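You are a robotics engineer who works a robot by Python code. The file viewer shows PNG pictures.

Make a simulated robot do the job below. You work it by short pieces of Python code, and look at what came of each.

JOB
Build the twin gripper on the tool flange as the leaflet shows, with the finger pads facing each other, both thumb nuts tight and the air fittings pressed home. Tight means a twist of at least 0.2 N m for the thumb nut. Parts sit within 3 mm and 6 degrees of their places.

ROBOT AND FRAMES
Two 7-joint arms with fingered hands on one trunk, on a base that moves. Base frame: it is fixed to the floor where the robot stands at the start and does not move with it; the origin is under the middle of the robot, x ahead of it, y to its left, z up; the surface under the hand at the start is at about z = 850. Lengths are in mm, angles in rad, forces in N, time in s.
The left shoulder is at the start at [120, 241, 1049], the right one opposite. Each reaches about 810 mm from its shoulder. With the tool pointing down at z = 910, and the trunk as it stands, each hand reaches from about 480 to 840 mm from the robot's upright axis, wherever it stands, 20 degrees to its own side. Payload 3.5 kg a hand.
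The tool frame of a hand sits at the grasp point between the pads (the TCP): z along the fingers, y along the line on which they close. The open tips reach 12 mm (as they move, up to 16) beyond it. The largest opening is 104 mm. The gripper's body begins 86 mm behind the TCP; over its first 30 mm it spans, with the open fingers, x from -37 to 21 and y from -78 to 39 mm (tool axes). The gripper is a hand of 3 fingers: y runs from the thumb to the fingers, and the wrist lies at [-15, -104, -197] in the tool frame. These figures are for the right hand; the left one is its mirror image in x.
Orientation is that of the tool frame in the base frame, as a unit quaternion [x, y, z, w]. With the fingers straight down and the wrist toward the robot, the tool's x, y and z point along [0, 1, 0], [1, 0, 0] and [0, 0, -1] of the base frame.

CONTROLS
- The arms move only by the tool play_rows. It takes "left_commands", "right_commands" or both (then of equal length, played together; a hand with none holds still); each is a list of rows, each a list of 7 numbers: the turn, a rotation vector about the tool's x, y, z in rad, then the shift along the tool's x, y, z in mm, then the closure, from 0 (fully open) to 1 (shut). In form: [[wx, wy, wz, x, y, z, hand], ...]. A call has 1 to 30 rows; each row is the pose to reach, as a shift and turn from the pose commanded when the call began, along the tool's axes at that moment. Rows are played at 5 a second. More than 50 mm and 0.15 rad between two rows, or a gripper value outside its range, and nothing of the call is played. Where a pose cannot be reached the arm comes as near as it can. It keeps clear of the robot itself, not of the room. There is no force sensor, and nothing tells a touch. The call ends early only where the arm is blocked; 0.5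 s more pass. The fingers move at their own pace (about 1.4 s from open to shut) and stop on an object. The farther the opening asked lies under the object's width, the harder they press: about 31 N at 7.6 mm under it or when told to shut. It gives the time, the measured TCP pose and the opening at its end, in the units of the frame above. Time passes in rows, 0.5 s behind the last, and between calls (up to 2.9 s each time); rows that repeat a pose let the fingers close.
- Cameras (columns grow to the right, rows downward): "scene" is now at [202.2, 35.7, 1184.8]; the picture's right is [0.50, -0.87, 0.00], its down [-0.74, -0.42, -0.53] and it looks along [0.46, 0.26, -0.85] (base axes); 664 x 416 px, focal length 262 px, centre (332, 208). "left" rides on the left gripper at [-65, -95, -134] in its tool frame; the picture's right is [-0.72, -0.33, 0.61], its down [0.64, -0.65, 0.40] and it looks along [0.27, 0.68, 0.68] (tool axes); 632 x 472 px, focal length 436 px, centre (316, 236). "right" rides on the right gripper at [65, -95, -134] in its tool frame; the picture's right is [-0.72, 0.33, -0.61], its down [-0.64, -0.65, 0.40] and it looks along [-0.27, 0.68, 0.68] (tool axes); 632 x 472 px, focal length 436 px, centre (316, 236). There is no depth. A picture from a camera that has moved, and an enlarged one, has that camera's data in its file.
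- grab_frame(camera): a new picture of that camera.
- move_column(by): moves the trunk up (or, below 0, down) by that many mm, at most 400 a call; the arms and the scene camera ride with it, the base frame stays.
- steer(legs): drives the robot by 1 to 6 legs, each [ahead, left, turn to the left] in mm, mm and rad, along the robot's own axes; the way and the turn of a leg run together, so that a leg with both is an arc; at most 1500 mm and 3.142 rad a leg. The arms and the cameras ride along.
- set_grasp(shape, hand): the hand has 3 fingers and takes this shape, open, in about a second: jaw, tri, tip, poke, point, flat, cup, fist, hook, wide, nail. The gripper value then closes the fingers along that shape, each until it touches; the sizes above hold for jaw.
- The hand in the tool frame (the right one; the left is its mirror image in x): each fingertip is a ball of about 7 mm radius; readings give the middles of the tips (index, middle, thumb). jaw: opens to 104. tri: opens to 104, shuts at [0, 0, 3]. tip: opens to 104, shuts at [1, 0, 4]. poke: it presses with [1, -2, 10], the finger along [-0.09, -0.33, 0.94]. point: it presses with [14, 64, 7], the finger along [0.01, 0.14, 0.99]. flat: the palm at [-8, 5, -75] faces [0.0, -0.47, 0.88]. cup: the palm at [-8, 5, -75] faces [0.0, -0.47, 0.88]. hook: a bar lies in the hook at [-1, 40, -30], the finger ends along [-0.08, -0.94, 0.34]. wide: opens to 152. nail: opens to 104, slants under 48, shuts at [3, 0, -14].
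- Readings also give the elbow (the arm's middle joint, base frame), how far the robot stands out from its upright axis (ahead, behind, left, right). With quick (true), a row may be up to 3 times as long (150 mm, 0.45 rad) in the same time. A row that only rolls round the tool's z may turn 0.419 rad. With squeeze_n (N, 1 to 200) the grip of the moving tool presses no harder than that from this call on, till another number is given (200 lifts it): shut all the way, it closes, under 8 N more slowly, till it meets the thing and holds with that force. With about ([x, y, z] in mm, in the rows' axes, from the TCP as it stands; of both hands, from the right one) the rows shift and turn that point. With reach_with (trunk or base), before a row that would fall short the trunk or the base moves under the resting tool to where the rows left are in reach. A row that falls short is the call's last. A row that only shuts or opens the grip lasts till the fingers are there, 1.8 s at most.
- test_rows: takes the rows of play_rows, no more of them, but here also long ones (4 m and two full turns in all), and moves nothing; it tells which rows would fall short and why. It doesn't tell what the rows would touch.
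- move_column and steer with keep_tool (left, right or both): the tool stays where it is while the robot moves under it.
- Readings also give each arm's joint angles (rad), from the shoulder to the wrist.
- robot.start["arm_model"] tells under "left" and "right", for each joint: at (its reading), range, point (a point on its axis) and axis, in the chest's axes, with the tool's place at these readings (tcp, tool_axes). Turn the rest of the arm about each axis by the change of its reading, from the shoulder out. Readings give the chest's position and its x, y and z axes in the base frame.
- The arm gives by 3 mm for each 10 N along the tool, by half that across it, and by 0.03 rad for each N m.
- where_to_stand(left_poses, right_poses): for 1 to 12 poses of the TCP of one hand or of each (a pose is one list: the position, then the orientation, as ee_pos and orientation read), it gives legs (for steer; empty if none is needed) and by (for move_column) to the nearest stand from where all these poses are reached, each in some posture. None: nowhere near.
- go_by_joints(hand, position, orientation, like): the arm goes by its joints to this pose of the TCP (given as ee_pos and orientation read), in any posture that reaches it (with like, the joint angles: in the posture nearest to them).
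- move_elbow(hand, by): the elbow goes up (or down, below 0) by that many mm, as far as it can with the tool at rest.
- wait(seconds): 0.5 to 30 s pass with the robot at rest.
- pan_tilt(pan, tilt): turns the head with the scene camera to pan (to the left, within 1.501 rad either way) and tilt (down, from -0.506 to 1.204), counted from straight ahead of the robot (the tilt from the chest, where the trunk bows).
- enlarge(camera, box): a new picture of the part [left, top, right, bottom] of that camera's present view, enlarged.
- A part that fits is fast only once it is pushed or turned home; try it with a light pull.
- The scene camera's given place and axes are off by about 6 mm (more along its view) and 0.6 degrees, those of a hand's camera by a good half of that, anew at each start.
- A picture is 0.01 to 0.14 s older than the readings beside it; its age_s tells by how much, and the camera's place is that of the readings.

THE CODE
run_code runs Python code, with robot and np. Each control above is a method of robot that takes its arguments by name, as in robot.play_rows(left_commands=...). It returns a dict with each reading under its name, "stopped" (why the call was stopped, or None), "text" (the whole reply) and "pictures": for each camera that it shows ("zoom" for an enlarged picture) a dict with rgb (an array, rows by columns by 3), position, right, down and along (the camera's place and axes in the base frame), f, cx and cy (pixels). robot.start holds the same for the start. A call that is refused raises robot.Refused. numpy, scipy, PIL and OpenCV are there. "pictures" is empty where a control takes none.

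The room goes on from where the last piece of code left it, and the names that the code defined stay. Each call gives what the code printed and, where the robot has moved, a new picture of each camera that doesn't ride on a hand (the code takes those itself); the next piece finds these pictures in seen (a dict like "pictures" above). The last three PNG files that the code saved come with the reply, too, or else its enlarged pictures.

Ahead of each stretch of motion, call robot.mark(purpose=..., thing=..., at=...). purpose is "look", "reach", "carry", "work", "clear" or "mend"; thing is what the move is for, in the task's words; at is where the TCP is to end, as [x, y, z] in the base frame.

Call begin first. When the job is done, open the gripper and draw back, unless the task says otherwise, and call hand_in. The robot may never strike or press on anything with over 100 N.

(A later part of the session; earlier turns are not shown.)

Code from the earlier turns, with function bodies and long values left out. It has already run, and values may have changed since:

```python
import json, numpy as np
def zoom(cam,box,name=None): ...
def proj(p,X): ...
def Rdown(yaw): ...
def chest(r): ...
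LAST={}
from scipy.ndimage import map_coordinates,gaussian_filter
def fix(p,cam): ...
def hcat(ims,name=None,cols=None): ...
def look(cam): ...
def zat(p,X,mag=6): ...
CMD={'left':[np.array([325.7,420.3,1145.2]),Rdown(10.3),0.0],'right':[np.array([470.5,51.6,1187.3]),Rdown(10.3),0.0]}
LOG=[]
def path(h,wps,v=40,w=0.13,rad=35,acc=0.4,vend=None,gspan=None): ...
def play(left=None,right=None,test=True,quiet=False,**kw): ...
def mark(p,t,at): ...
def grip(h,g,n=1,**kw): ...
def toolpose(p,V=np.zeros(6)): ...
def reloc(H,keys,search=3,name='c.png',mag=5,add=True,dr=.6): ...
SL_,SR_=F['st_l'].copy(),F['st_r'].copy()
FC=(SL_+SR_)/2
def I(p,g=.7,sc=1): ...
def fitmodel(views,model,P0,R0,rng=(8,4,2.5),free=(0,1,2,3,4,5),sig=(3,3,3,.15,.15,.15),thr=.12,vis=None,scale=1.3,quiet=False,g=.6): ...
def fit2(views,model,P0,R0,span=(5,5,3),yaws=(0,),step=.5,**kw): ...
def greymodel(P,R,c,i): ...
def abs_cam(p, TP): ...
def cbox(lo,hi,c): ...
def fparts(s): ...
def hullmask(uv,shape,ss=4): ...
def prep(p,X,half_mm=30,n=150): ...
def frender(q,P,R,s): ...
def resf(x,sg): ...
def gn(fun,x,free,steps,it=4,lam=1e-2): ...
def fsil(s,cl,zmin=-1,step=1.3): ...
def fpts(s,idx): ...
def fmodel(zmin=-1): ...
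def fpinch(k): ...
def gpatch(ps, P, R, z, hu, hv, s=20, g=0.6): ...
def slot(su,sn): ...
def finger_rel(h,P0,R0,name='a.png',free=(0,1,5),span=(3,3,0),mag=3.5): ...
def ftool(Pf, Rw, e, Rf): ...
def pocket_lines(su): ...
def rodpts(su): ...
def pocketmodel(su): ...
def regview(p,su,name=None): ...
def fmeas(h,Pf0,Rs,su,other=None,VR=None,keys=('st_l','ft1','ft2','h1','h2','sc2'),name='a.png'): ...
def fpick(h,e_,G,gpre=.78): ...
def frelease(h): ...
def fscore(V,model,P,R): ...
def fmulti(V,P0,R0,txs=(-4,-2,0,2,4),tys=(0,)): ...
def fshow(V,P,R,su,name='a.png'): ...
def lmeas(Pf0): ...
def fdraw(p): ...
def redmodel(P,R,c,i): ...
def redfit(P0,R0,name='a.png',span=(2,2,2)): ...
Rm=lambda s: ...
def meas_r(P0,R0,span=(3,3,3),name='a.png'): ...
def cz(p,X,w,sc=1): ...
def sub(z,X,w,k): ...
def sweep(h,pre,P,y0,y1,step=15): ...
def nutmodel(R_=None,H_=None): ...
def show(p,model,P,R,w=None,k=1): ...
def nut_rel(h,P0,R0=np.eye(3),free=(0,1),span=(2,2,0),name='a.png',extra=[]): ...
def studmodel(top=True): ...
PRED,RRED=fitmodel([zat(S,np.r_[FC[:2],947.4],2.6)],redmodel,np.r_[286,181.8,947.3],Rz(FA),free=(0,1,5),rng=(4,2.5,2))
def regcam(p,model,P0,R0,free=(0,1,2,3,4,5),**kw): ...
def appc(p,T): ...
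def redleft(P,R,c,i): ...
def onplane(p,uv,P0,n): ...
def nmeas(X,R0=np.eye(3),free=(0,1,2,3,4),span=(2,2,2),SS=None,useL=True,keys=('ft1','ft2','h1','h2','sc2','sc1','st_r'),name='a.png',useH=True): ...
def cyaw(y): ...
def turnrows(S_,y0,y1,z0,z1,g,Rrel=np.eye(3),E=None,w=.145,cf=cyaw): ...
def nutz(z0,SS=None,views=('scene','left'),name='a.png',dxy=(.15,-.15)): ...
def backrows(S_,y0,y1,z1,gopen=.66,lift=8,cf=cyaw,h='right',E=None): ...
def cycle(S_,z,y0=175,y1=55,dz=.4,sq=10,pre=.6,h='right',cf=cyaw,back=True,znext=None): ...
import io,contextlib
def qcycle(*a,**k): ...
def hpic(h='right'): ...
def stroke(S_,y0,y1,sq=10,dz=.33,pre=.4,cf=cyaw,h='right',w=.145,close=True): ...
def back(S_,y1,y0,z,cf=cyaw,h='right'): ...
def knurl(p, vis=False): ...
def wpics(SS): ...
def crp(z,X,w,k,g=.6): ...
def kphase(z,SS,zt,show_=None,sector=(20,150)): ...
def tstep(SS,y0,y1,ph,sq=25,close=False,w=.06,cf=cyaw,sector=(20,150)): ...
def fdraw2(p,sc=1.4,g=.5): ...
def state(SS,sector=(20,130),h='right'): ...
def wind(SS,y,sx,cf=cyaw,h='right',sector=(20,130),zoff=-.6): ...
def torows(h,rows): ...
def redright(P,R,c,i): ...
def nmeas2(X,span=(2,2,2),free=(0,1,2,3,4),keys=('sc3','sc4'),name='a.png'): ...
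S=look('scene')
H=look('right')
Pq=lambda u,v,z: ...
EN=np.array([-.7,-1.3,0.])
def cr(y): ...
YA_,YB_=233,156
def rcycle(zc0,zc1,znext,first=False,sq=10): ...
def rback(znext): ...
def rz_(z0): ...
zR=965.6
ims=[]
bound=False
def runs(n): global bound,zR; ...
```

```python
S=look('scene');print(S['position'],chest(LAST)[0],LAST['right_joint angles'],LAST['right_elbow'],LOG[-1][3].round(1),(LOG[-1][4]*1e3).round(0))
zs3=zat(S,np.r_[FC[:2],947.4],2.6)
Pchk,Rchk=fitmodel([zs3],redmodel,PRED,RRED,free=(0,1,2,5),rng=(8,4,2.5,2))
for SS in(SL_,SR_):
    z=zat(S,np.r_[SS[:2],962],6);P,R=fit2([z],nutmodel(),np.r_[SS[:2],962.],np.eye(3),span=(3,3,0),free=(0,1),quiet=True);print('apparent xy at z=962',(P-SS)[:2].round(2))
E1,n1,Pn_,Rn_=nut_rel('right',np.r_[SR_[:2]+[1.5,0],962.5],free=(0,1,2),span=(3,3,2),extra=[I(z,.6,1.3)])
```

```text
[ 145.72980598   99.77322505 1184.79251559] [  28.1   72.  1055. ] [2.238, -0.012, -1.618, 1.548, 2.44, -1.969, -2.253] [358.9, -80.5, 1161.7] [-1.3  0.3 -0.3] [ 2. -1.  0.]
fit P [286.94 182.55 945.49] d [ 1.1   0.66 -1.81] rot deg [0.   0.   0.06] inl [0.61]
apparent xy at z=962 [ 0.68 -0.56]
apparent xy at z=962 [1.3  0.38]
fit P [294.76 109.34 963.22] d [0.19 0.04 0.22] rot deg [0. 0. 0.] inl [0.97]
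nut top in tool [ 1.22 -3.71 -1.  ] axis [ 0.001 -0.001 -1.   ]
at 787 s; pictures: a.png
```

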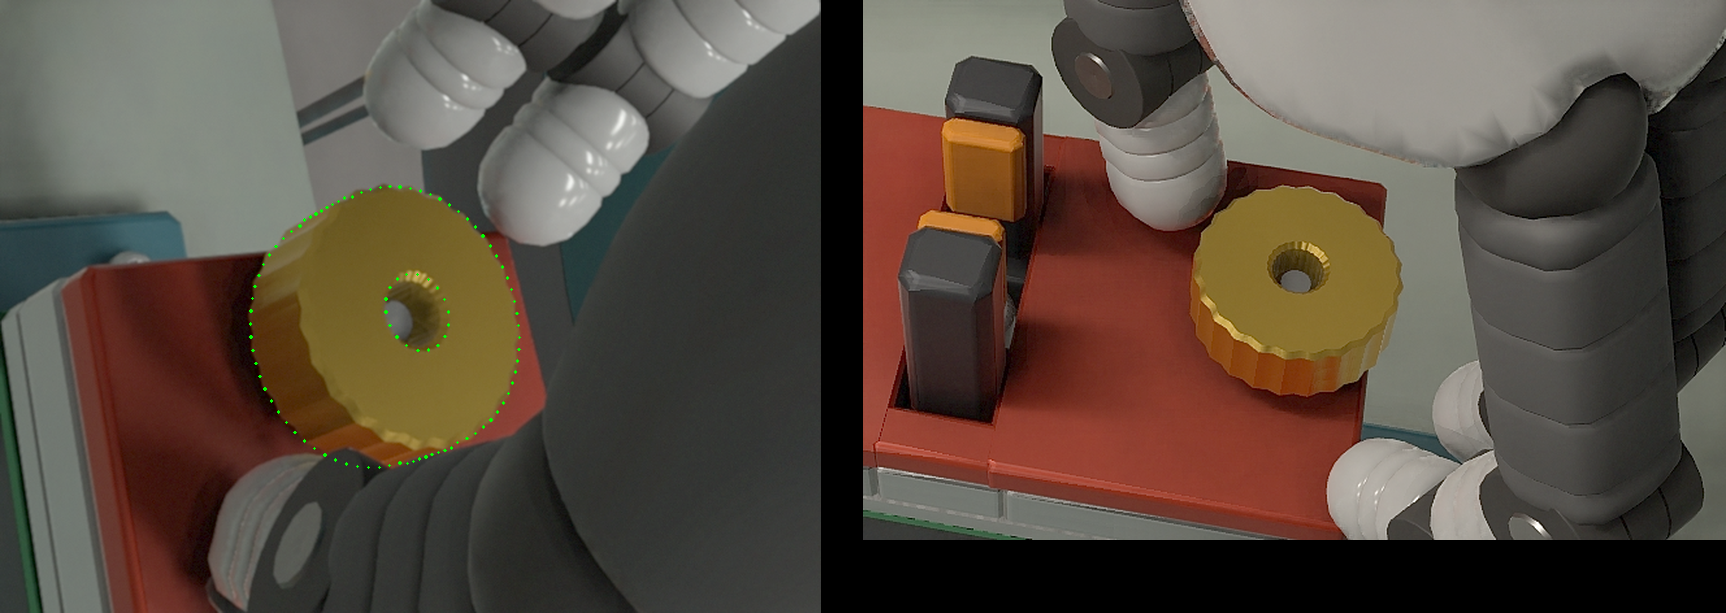

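```python
def cr(y): return np.array([np.interp(y,[156,233],[3.2,3.6]),np.interp(y,[156,233],[-.6,1.2]),0])
zR=963.7
def runs(n):
    global zR,bound
    ims=[]
    for k in range(n):
        R=Rdown(YA_);pc=np.r_[SR_[:2],zR-.9]+cr(YA_)-R@EN
        with contextlib.redirect_stdout(io.StringIO()):
            pre=[(pc,R,.68)] if np.linalg.norm(pc-CMD['right'][0])>1 else []
            play(right=pre+[(pc,R,1.)]+turnrows(SR_,YA_,YB_,zR-1.,zR-1.2,1.,cf=cr),squeeze_n=10,quiet=True)
        pp=hpic();TP=toolpose(pp);P,R_=fit2([pp],nutmodel(),TP[0]+TP[1]@np.array([-1.5,-1.8,0]),TP[1]@np.diag([1,-1,-1.]),span=(4,3,0),free=(0,1,2),quiet=True);E=TP[1].T@(P-TP[0])
        rz=LOG[-1][4][2]*1e3;print(f"t={LAST['time']} gap {LAST['right_finger_gap']} err {LOG[-1][3].round(1)} rotz {rz:.0f} nut in tool {E.round(1)} {LAST['right_fingertips']}");ims.append(I(pp,.6,.75))
        if E[0]<-2.1 or rz>8: bound=True;print('BOUND');break
        zR-=.214;rback(zR-.9)
    hcat(ims,'a.png',4)
runs(3)
```

```text
t=791.5 gap 18.7 err [-1.  -1.1  0.9] rotz -4 nut in tool [-0.8 -1.3  0.7] [[8.5, 14.9, 3.3], [-9.0, 15.8, 4.0], [0.4, -18.7, 3.5]]
t=799.7 gap 19.3 err [-3.4  1.9  1. ] rotz 1 nut in tool [-1.3 -1.4  0.6] [[9.9, 14.8, 4.1], [-9.9, 16.1, 4.0], [0.7, -20.1, 3.3]]
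t=807.6 gap 19.7 err [-0.5 -0.3  0.6] rotz 1 nut in tool [-1.4 -0.9  0.2] [[9.0, 14.4, 3.4], [-8.9, 15.7, 4.3], [0.0, -18.8, 3.3]]
at 812 s; pictures: scene, a.png
```

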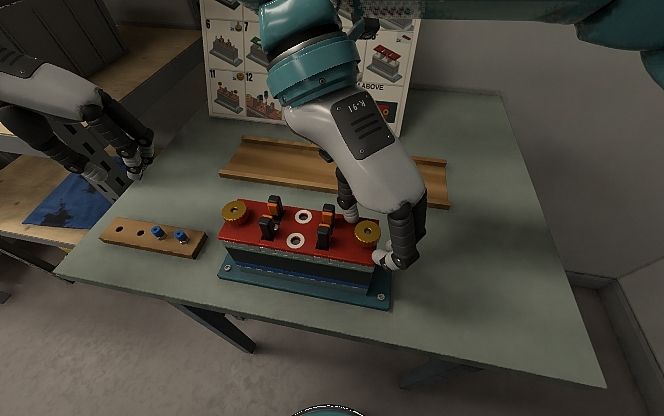

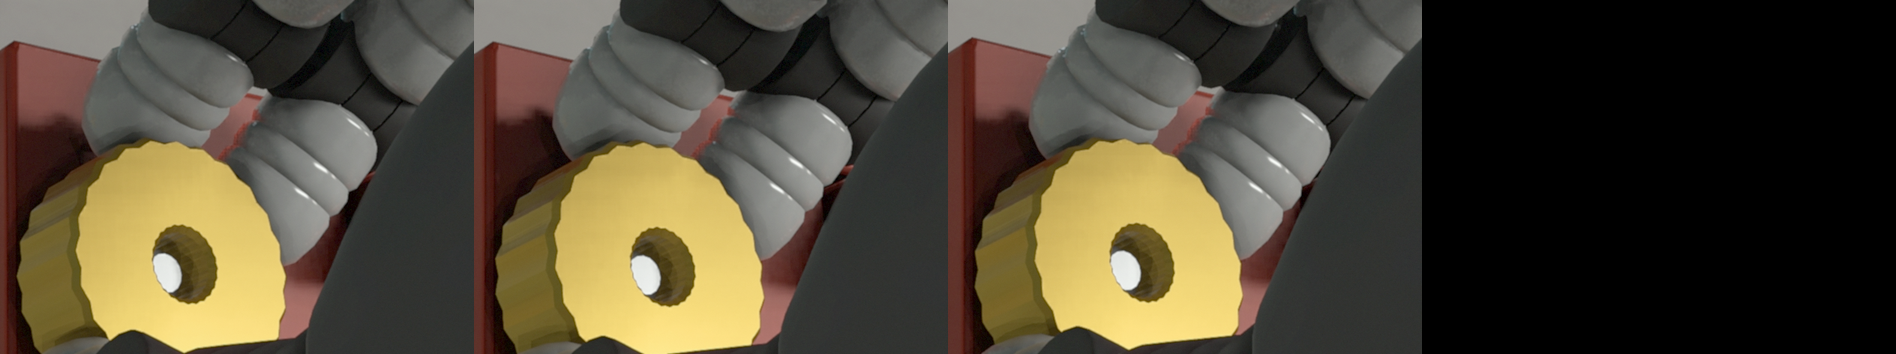

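```python
runs(1)
```

```text
t=815.9 gap 18.1 err [-1.2  0.3 -0.2] rotz 0 nut in tool [-1.2 -0.9  0.2] [[8.0, 14.9, 3.4], [-8.6, 15.8, 4.5], [-1.0, -19.4, 2.8]]
at 820 s; pictures: scene, a.png
```

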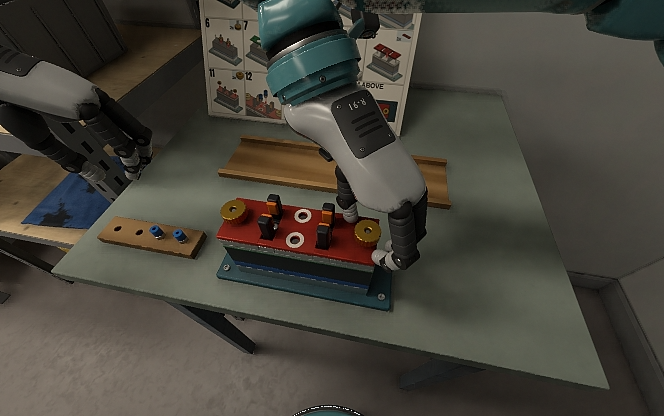

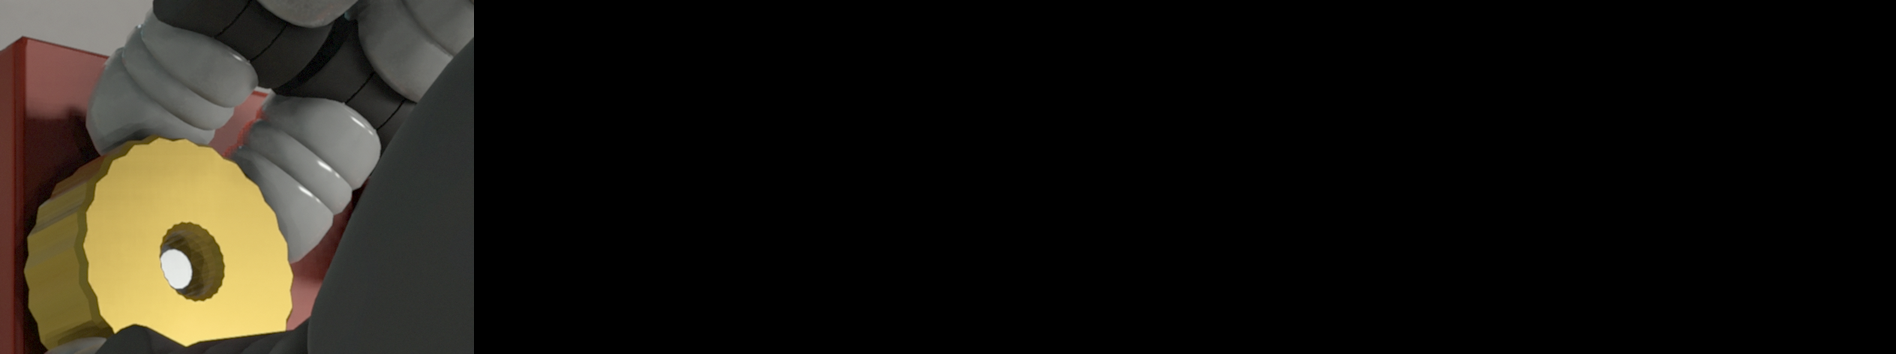

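```python
def kphase(z,SS,zt,show_=None,sector=(-180,180),dbg=False):
    P,R=fit2([z],nutmodel(),np.r_[SS[:2],zt],np.eye(3),span=(2.5,2.5,0),step=.25,free=(0,1),quiet=True)
    az=np.degrees(np.arctan2(*(z['position']-P)[1::-1]));th=np.radians(az+180+np.arange(-85,85,.5));rr=np.arange(12.2,14.8,.02)
    X=P+np.stack([np.outer(np.cos(th),rr),np.outer(np.sin(th),rr),np.full((len(th),len(rr)),-.4)],-1);uv=proj(z,X)
    im=gaussian_filter(z['rgb'].astype(float),(.6,.6,0));v=np.stack([map_coordinates(im[...,k],[uv[...,1]-.5,uv[...,0]-.5],order=1) for k in range(3)],-1)
    lo=v[:,-12:].mean(1);hi=v[:,:12].mean(1);d=hi-lo;t=((v-lo[:,None])*d[:,None]).sum(-1)/(d*d).sum(-1)[:,None];r=rr[0]+.02*t.clip(0,1).sum(1)
    ok=(np.linalg.norm(d,axis=1)>20)&((hi[:,0]+hi[:,1]-2*hi[:,2])/(hi.sum(1)+30)>.4)
    A=np.stack([np.ones_like(th),np.cos(th),np.sin(th),np.cos(24*th),np.sin(24*th)],1)
    for _ in range(3):
        c=np.linalg.lstsq(A[ok],r[ok],rcond=None)[0];ok&=np.abs(A@c-r)<.3
    return round(float(np.degrees(np.arctan2(c[4],c[3]))/24),2),round(float(np.hypot(c[3],c[4])),3),int(ok.sum())
zN=961.7
def state(SS,sector=None,h='right'):
    S=look('scene');z=zat(S,np.r_[SS[:2],zN-3],6);k=kphase(z,SS,zN)
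    p=hpic(h);TP=toolpose(p);P,R=fit2([p],nutmodel(),TP[0]+TP[1]@np.array([-1.5,-1.8,0.]),TP[1]@np.diag([1,-1,-1.]),span=(4,3,0),free=(0,1,2),quiet=True)
    c=CMD[h];print('phase',k,'nut in tool',(TP[1].T@(P-TP[0])).round(2),'err(tool)',(c[1].T@LOG[-1][3]).round(1),'rot',(LOG[-1][4]*1e3).round(0),'gap',LAST[h+'_finger_gap'],LAST[h+'_fingertips'])
    return [crp(z,np.r_[SS[:2],zN-3],115,1.6),I(p,.6,.78).crop((0,0,368,368))]
ims=state(SR_)
p,R,g=CMD['right']
with contextlib.redirect_stdout(io.StringIO()): play(right=[(p,R,1.)]+turnrows(SR_,YA_,211,zR-1.,zR-1.1,1.,cf=cr,w=.1),squeeze_n=10,quiet=True)
ims+=state(SR_);hcat(ims,'a.png',4)
```

```text
phase (6.56, 0.174, 329) nut in tool [-0.77 -0.89 -0.52] err(tool) [-1.3  1.4 -1.1] rot [1. 4. 5.] gap 37.2 [[7.8, 26.3, 4.0], [-8.6, 26.2, 4.4], [-0.1, -26.6, 3.4]]
phase (2.46, 0.094, 109) nut in tool [-0.78 -0.74  0.59] err(tool) [-1.6  1.8 -0.7] rot [-3. -1.  3.] gap 19.7 [[7.6, 14.4, 2.9], [-9.5, 16.4, 4.1], [-2.2, -19.1, 2.8]]
at 822 s; pictures: scene, a.png
```

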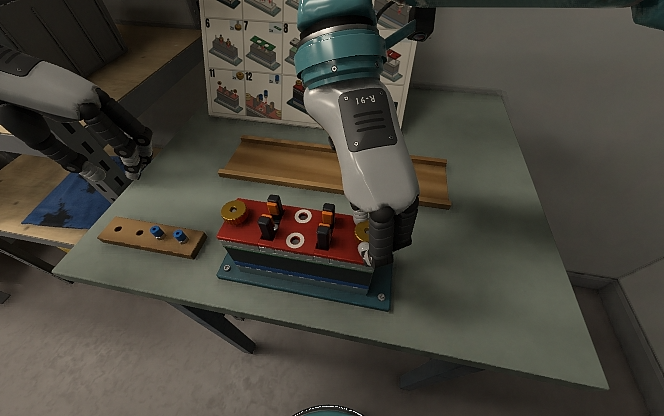

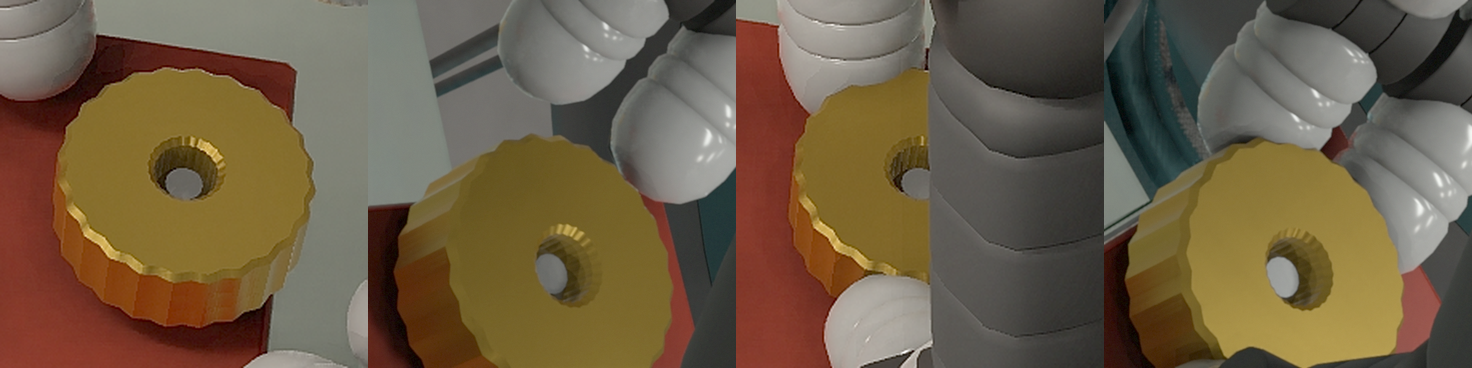

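```python
def state(SS,sector=None,h='right'):
    S=look('scene');z=zat(S,np.r_[SS[:2],zN-3],6);k=kphase(z,SS,zN)
    p=fix(zoom(h,[262,272,368,352]),h);TP=toolpose(p);P,R=fit2([p],nutmodel(),TP[0]+TP[1]@np.array([-1.5,-1.5,0.]),np.eye(3),span=(4,4,0),free=(0,1,2),quiet=True);k2=kphase(p,P,P[2])
    c=CMD[h];print('phase head',k,'hand',k2,'nut in tool',(TP[1].T@(P-TP[0])).round(2),'err(tool)',(c[1].T@LOG[-1][3]).round(1),'rot',(LOG[-1][4]*1e3).round(0),'gap',LAST[h+'_finger_gap'],LAST[h+'_fingertips'])
    return [crp(z,np.r_[SS[:2],zN-3],115,1.6),I(p,.6,.78).crop((0,0,490,368))]
def wind(SS,y,sx,cf=cr,h='right',sq=None,zc=None):
    R=Rdown(y);p=np.r_[SS[:2],zc or zR-1.1]+cf(y)-R@EN+R[:,0]*sx
    with contextlib.redirect_stdout(io.StringIO()): play(**{h:path(h,[(p,R,1.)],v=2,w=.07)},quiet=True,**({} if sq is None else dict(squeeze_n=sq)))
    print(y,sx,end=' ');return state(SS,None,h)
ims=state(SR_)+wind(SR_,201,0);hcat(ims,'a.png',4)
```

```text
phase head (2.51, 0.094, 108) hand (1.34, 0.154, 273) nut in tool [-0.81 -0.58  0.75] err(tool) [-1.6  1.8 -0.7] rot [-3. -1.  3.] gap 19.7 [[7.6, 14.4, 2.9], [-9.5, 16.4, 4.1], [-2.2, -19.1, 2.8]]
201 0 phase head (4.83, 0.177, 64) hand (6.22, 0.175, 285) nut in tool [-0.76 -0.64  0.76] err(tool) [-1.5  1.8 -0.5] rot [-3. -1.  3.] gap 20.6 [[7.6, 14.4, 2.9], [-9.0, 15.1, 4.1], [-1.1, -18.9, 3.9]]
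at 824 s; pictures: scene, a.png
```

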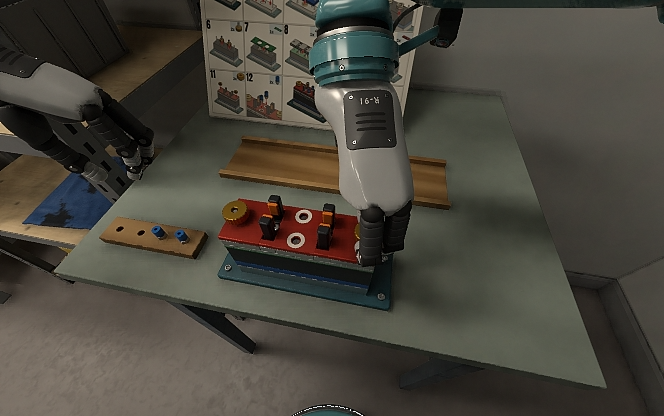

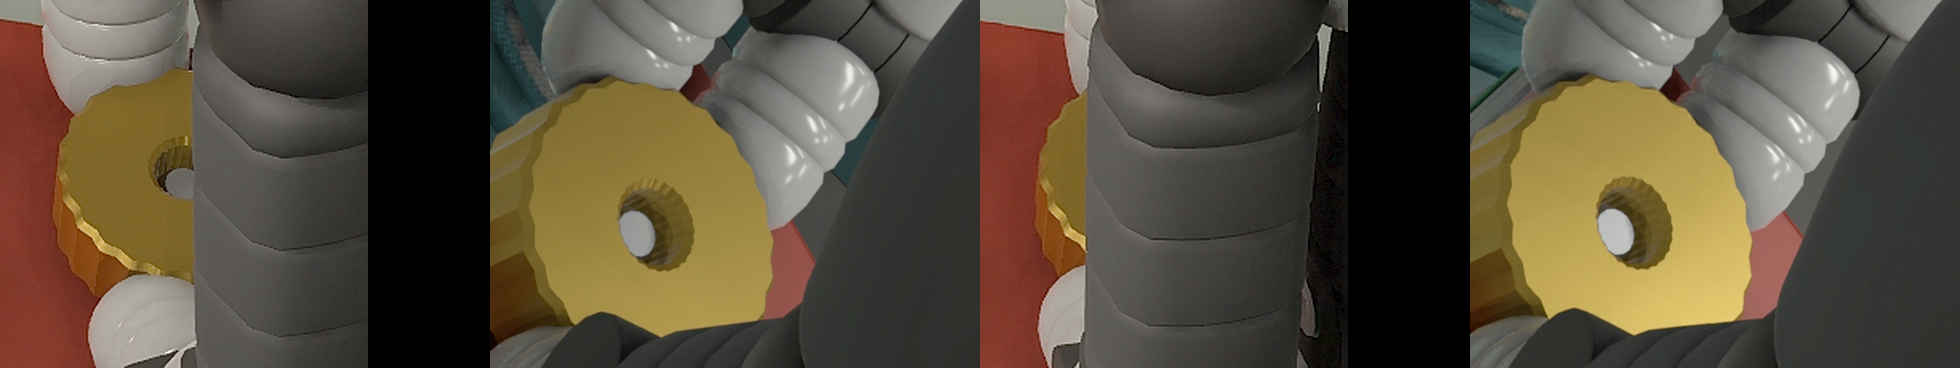

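```python
ims=wind(SR_,179,0);hcat(ims,'a.png',4)
```

```text
179 0 phase head (-7.45, 0.27, 37) hand (4.94, 0.149, 278) nut in tool [-0.2  -0.88  0.39] err(tool) [-1.1  1.9 -0.8] rot [-1. -1.  3.] gap 19.1 [[8.8, 14.7, 3.8], [-9.0, 15.1, 4.1], [-1.1, -18.9, 3.9]]
at 826 s; pictures: scene, a.png
```

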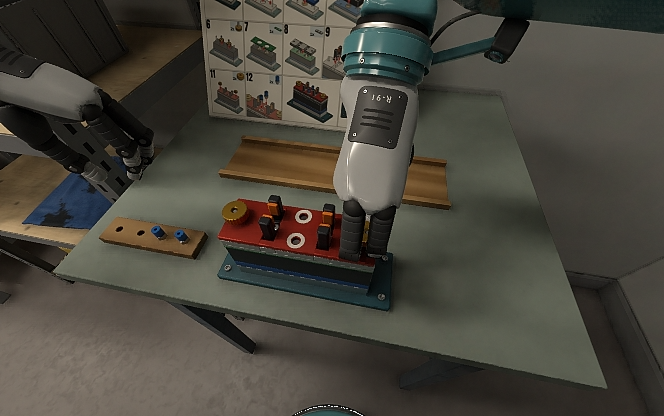

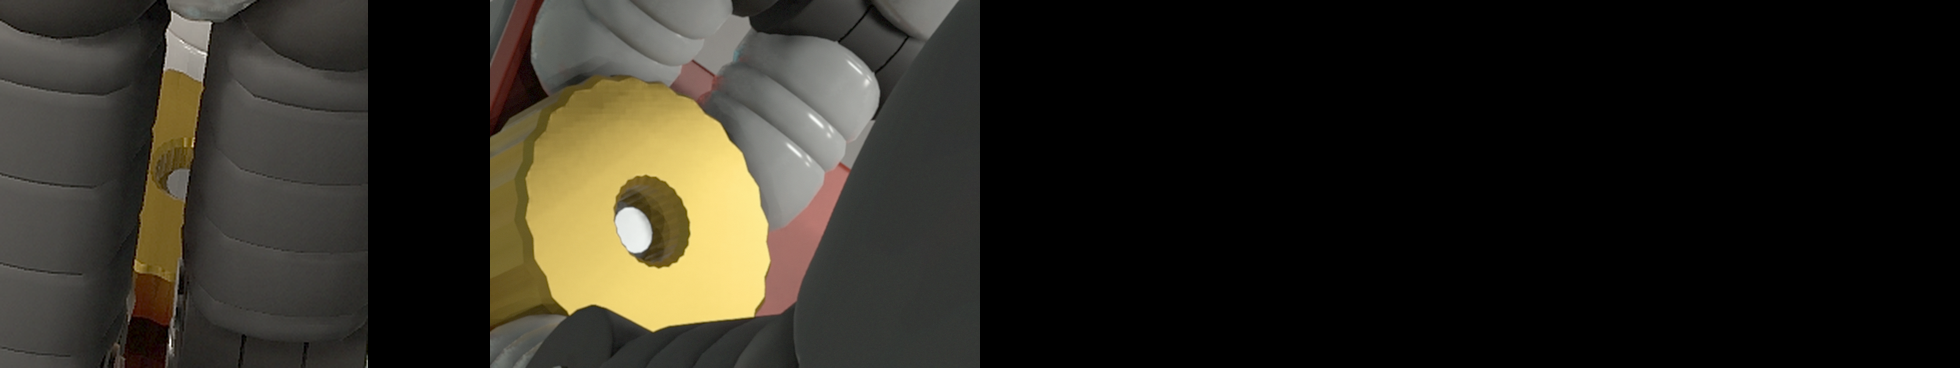

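```python
with contextlib.redirect_stdout(io.StringIO()): grip('right',1.,2,squeeze_n=200,quiet=True)
ims=state(SR_)[1:]
ims+=wind(SR_,173,-.7)[1:]
ims+=wind(SR_,167,-1.5)[1:]
hcat(ims,'a.png',4)
```

```text
phase head (0.0, 0.0, 0) hand (1.77, 0.08, 198) nut in tool [ 2.15 -2.4  -0.04] err(tool) [-2.9  1.6 -0.4] rot [ 1. -4.  0.] gap 15.0 [[9.3, 13.5, 3.8], [-5.1, 13.4, 3.2], [1.4, -19.3, 3.4]]
173 -0.7 phase head (0.74, 0.139, 90) hand (-0.81, 0.171, 179) nut in tool [ 2.44 -0.73 -0.3 ] err(tool) [-0.9 -0.  -2.2] rot [ 3. -0. -1.] gap 14.3 [[11.1, 15.3, 3.8], [-11.1, 11.6, 2.7], [1.0, -16.7, 2.6]]
167 -1.5 phase head (3.82, 0.182, 61) hand (-2.06, 0.143, 178) nut in tool [ 1.58 -0.52  0.37] err(tool) [ 0.4  0.2 -2.2] rot [ 1. -2.  3.] gap 14.2 [[10.9, 13.9, 4.1], [-11.1, 11.6, 2.7], [-0.5, -16.8, 1.6]]
at 829 s; pictures: scene, a.png
```

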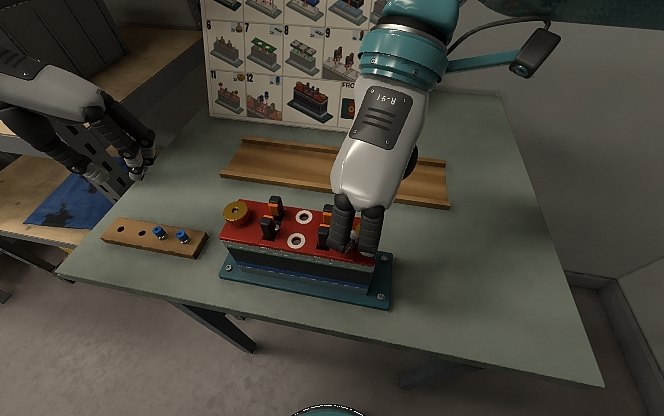

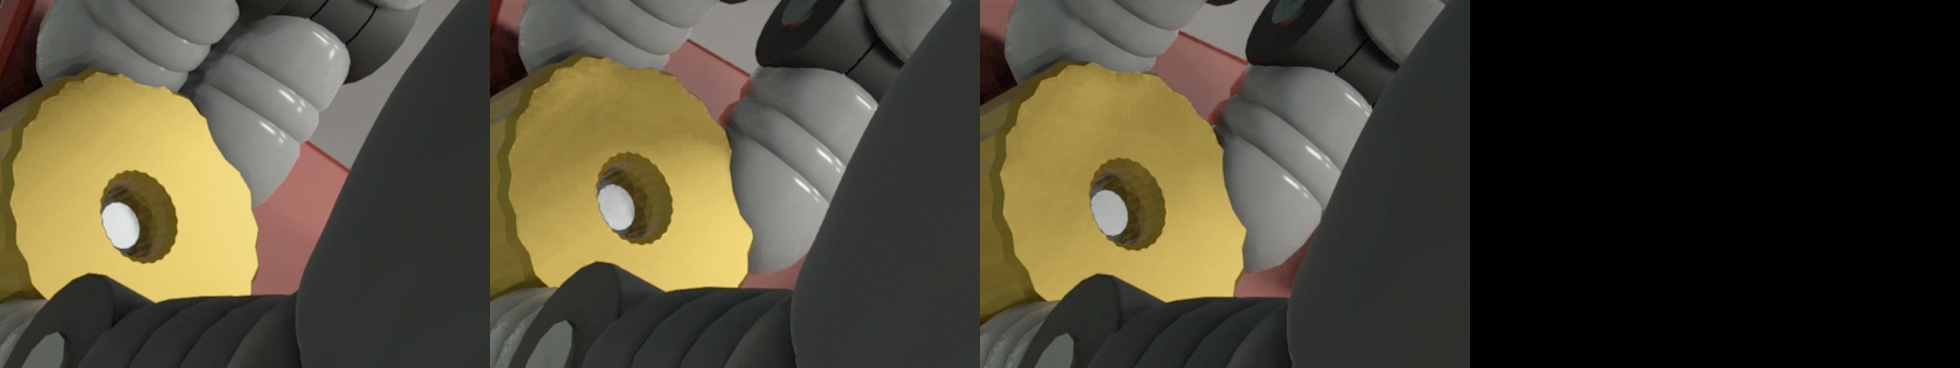

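```python
p,R,g=CMD['right'];zc=(p+R@EN)[2]
with contextlib.redirect_stdout(io.StringIO()):
    play(right=[(p,R,.6)]+turnrows(SR_,167,YA_,zc+1.,zR-.9,.62,cf=cr),quiet=True)
ims=state(SR_);hcat(ims,'a.png',4);print(chest(LAST)[0],LAST['right_joint angles'])
```

```text
phase head (-0.78, 0.176, 332) hand (-0.8, 0.189, 321) nut in tool [ 0.38 -2.02  0.05] err(tool) [-1.6  1.9 -2.8] rot [1. 2. 0.] gap 40.7 [[7.8, 26.9, 3.7], [-8.7, 27.0, 3.9], [0.4, -27.9, 2.2]]
[  26.4   72.1 1057.2] [2.227, -0.014, -1.616, 1.536, 2.433, -1.977, -2.258]
at 833 s; pictures: scene, a.png
```

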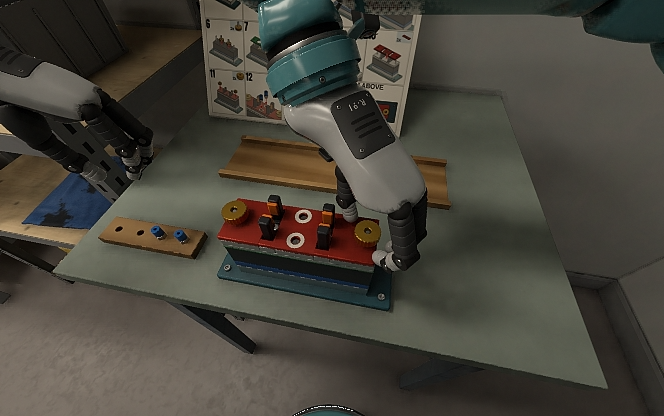

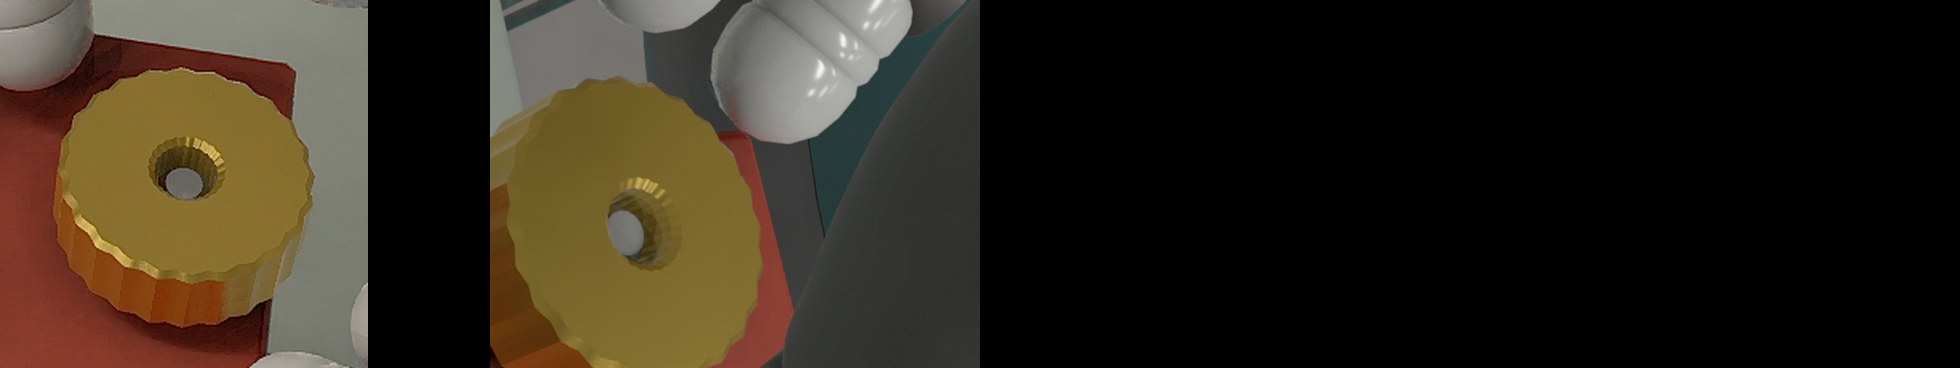

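```python
p,R,g=CMD['right'];dc=R@np.array([1.1,-.7,.3]);cr0=cr
def cr2(y): return cr0(y)+dc
with contextlib.redirect_stdout(io.StringIO()): play(right=[(p+dc,R,.68),(p+dc,R,1.),(p+dc,R,1.)],squeeze_n=200,quiet=True,test=False)
ims=state(SR_)[1:]
ims+=wind(SR_,227,-1.,cf=cr2,zc=zR-.9)[1:]
ims+=wind(SR_,221,-2.,cf=cr2,zc=zR-.9)
hcat(ims,'a.png',4)
```

```text
code299:6: RuntimeWarning: invalid value encountered in divide
  lo=v[:,-12:].mean(1);hi=v[:,:12].mean(1);d=hi-lo;t=((v-lo[:,None])*d[:,None]).sum(-1)/(d*d).sum(-1)[:,None];r=rr[0]+.02*t.clip(0,1).sum(1)
phase head (-1.2, 0.163, 236) hand (-2.52, 0.119, 138) nut in tool [-3.17 -1.96 -0.09] err(tool) [-0.2  1.5 -1.2] rot [-4. -1.  0.] gap 17.2 [[6.6, 13.8, 3.7], [-12.0, 14.5, 3.6], [2.4, -17.1, 2.0]]
227 -1.0 phase head (-1.24, 0.172, 239) hand (-3.22, 0.223, 146) nut in tool [-3.66 -1.79  0.36] err(tool) [ 1.1  1.7 -1.2] rot [-3. -1.  3.] gap 15.7 [[6.9, 11.8, 3.9], [-9.4, 15.0, 3.6], [0.0, -18.7, 2.1]]
221 -2.0 phase head (-1.7, 0.181, 184) hand (-1.64, 0.142, 174) nut in tool [-4.12 -1.29  0.95] err(tool) [ 3.6  1.9 -2.2] rot [-2. -5.  1.] gap 15.3 [[8.7, 12.0, 2.9], [-10.3, 16.1, 4.4], [-1.3, -17.7, 1.5]]
at 838 s; pictures: scene, a.png
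```

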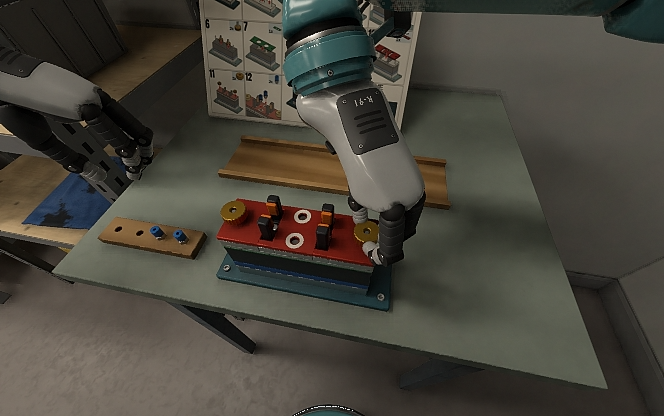

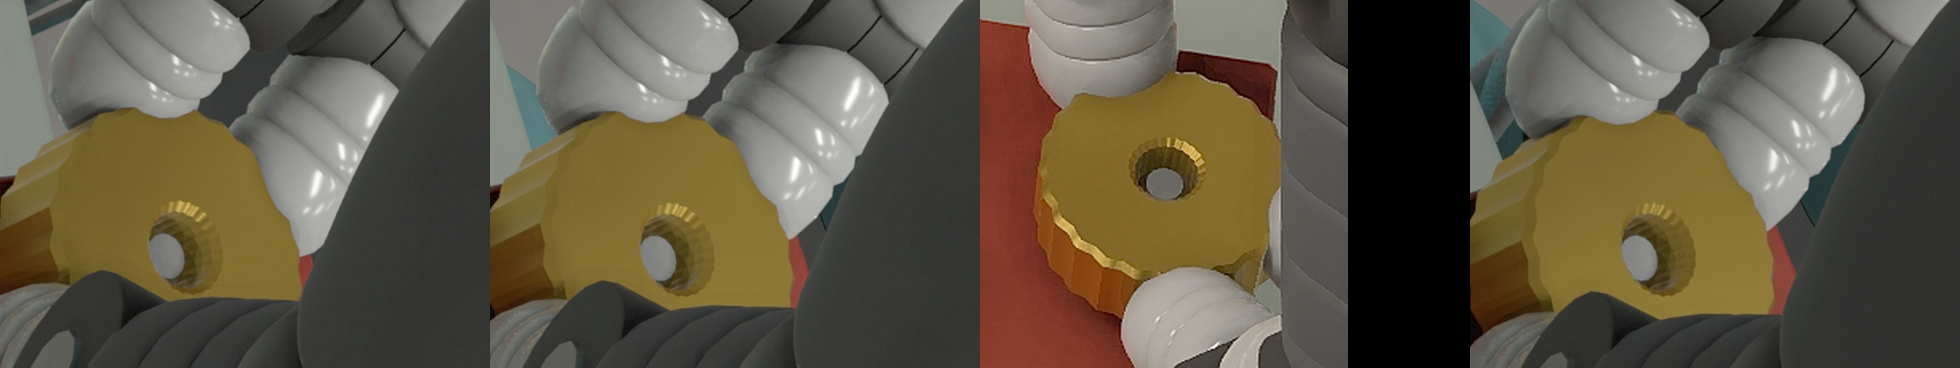

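```python
ims=wind(SR_,215,-3.8,cf=cr2,zc=zR-1.2)
hcat(ims,'a.png',4);print(chest(LAST)[0],LAST['right_joint angles'])
```

```text
215 -3.8 phase head (-4.11, 0.165, 134) hand (-4.25, 0.15, 193) nut in tool [-4.45 -0.46  1.87] err(tool) [ 5.4  1.9 -2.5] rot [-6. -3.  6.] gap 15.3 [[8.7, 12.0, 2.9], [-9.3, 14.5, 3.8], [-1.3, -17.7, 1.5]]
[  29.4   70.  1056.6] [2.217, 0.054, -1.63, 1.536, 2.503, -1.871, -2.026]
at 839 s; pictures: scene, a.png
```

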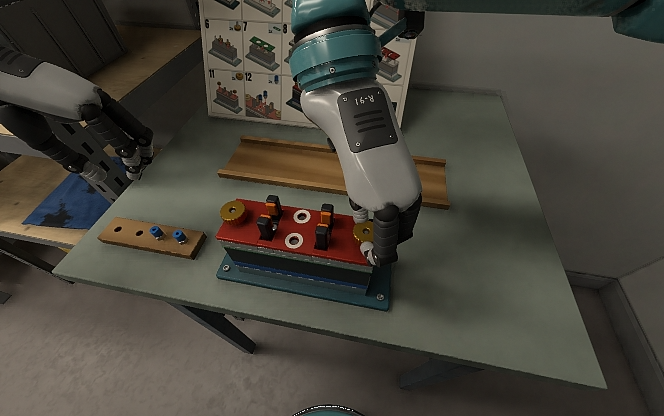

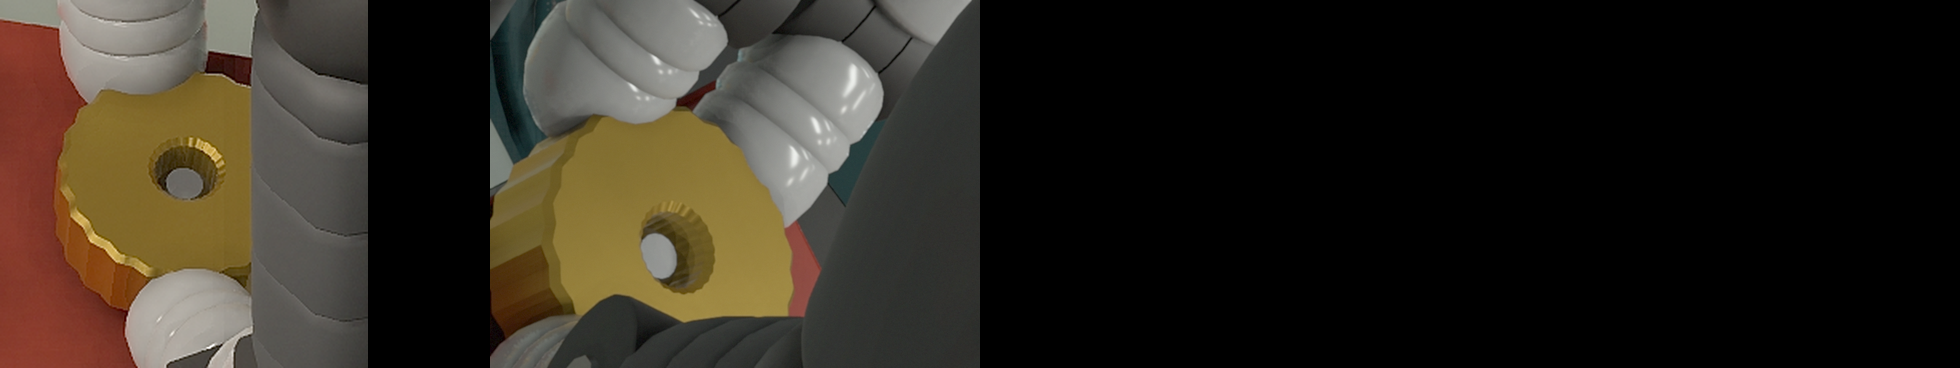

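```python
ims=wind(SR_,209,-4.8,cf=cr2,zc=zR-2.6)
hcat(ims,'a.png',4);print(chest(LAST)[0],LAST['right_joint angles'])
```

```text
209 -4.8 phase head (2.76, 0.184, 92) hand (2.84, 0.135, 204) nut in tool [-3.86 -0.43  1.35] err(tool) [ 6.4  1.7 -2.1] rot [-4.  0. 13.] gap 15.9 [[7.8, 10.8, 3.9], [-9.2, 15.7, 3.3], [-1.0, -16.3, 2.0]]
[  26.8   69.4 1058.4] [2.218, 0.079, -1.651, 1.541, 2.527, -1.822, -1.969]
at 840 s; pictures: scene, a.png
```

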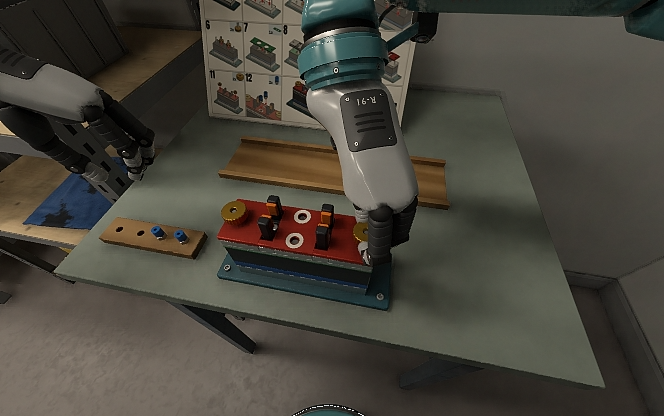

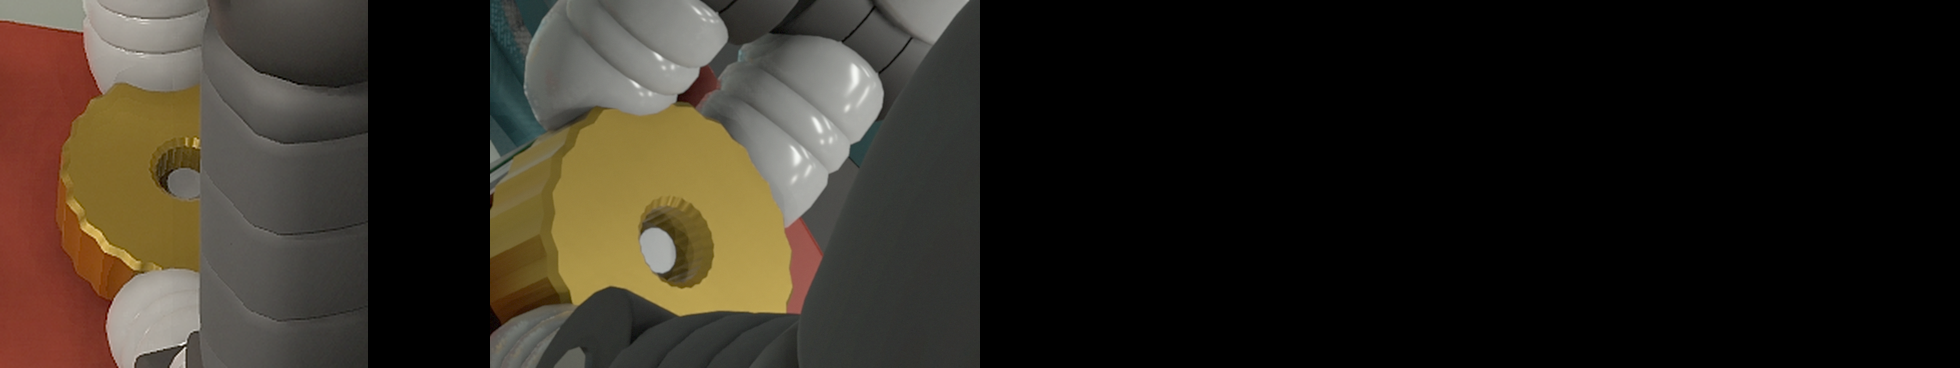

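```python
ims=wind(SR_,203,-4.8,cf=cr2,zc=zR-2.6)
hcat(ims,'a.png',4);print(chest(LAST)[0],LAST['right_joint angles'])
```

```text
203 -4.8 phase head (1.12, 0.214, 98) hand (1.06, 0.195, 203) nut in tool [-2.31 -0.88  0.47] err(tool) [ 4.1  2.2 -3.4] rot [-4.  1.  0.] gap 16.1 [[9.6, 12.8, 2.8], [-4.8, 16.1, 3.8], [-1.1, -18.9, 1.9]]
[  26.9   69.6 1058.3] [2.217, 0.11, -1.653, 1.559, 2.545, -1.766, -1.885]
at 841 s; pictures: scene, a.png
```

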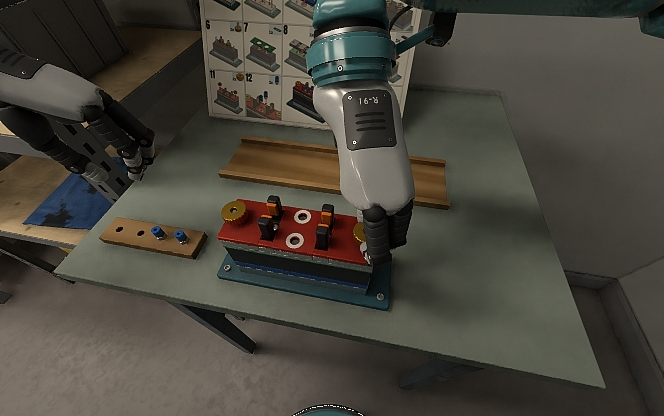

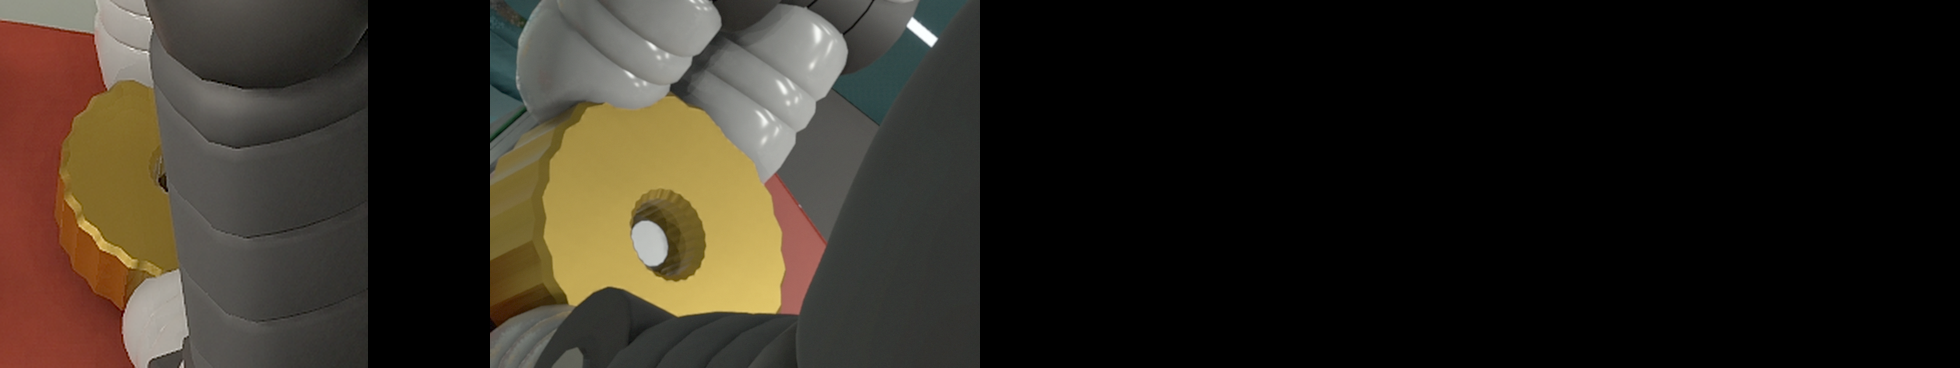

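```python
ims=wind(SR_,198,-7.,cf=cr2,zc=zR-2.2)
hcat(ims,'a.png',4);print(chest(LAST)[0],LAST['right_joint angles'])
```

```text
198 -7.0 phase head (-4.14, 0.092, 27) hand (-4.48, 0.145, 202) nut in tool [-0.16 -0.5   2.43] err(tool) [ 4.8  3.8 -1.9] rot [-4. -2.  4.] gap 15.5 [[8.6, 14.1, 3.7], [-4.0, 15.6, 4.6], [1.9, -17.8, 1.8]]
[  26.8   70.3 1055. ] [2.236, 0.126, -1.667, 1.569, 2.571, -1.717, -1.829]
at 842 s; pictures: scene, a.png
```

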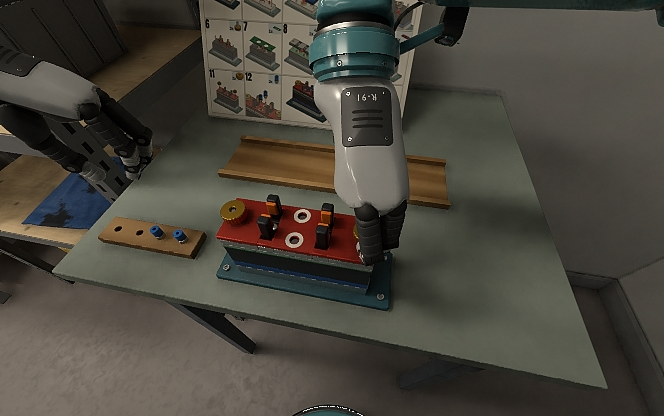

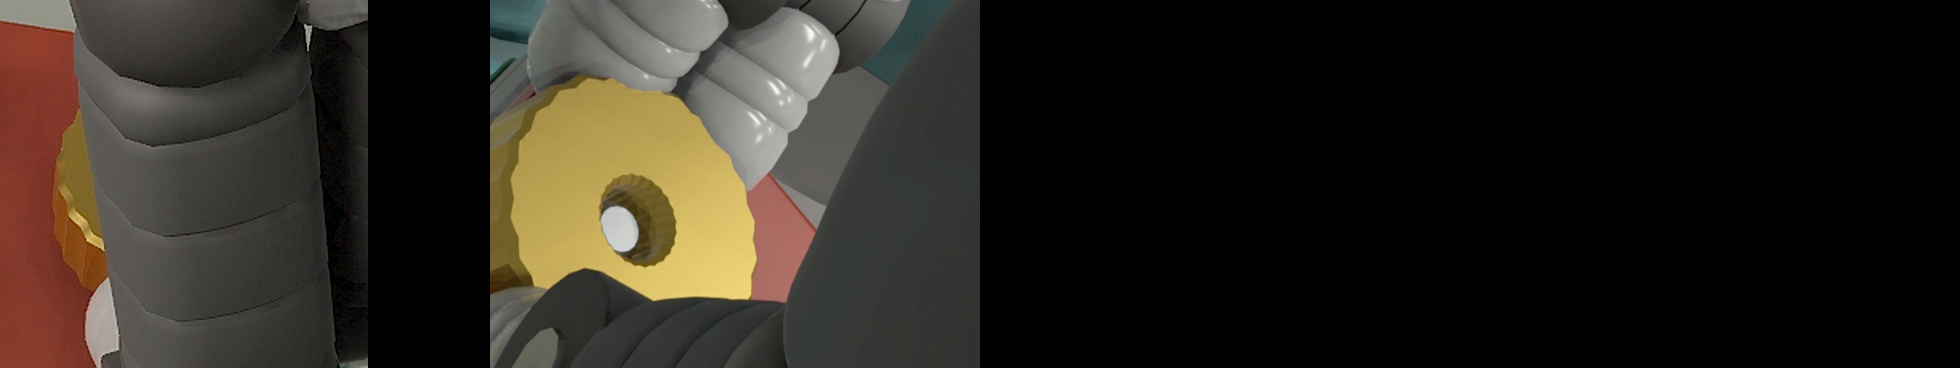

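```python
p,R,g=CMD['right'];zc=(p+R@EN)[2]
with contextlib.redirect_stdout(io.StringIO()):
    play(right=[(p+R[:,0]*4,R,.6)]+turnrows(SR_,198,YA_,zc+1.,zR-.9,.62,cf=cr0),quiet=True)
ims=state(SR_);hcat(ims,'a.png',4);print(chest(LAST)[0],LAST['right_joint angles'])
```

```text
phase head (-4.75, 0.175, 330) hand (-4.76, 0.185, 322) nut in tool [-0.12 -2.06 -0.05] err(tool) [-1.1  2.4  0.2] rot [-4. -1.  3.] gap 40.6 [[9.5, 26.6, 4.9], [-9.0, 27.5, 4.4], [0.5, -28.1, 3.4]]
[  28.8   71.7 1051.8] [2.234, -0.014, -1.606, 1.538, 2.436, -1.986, -2.248]
at 844 s; pictures: scene, a.png
```

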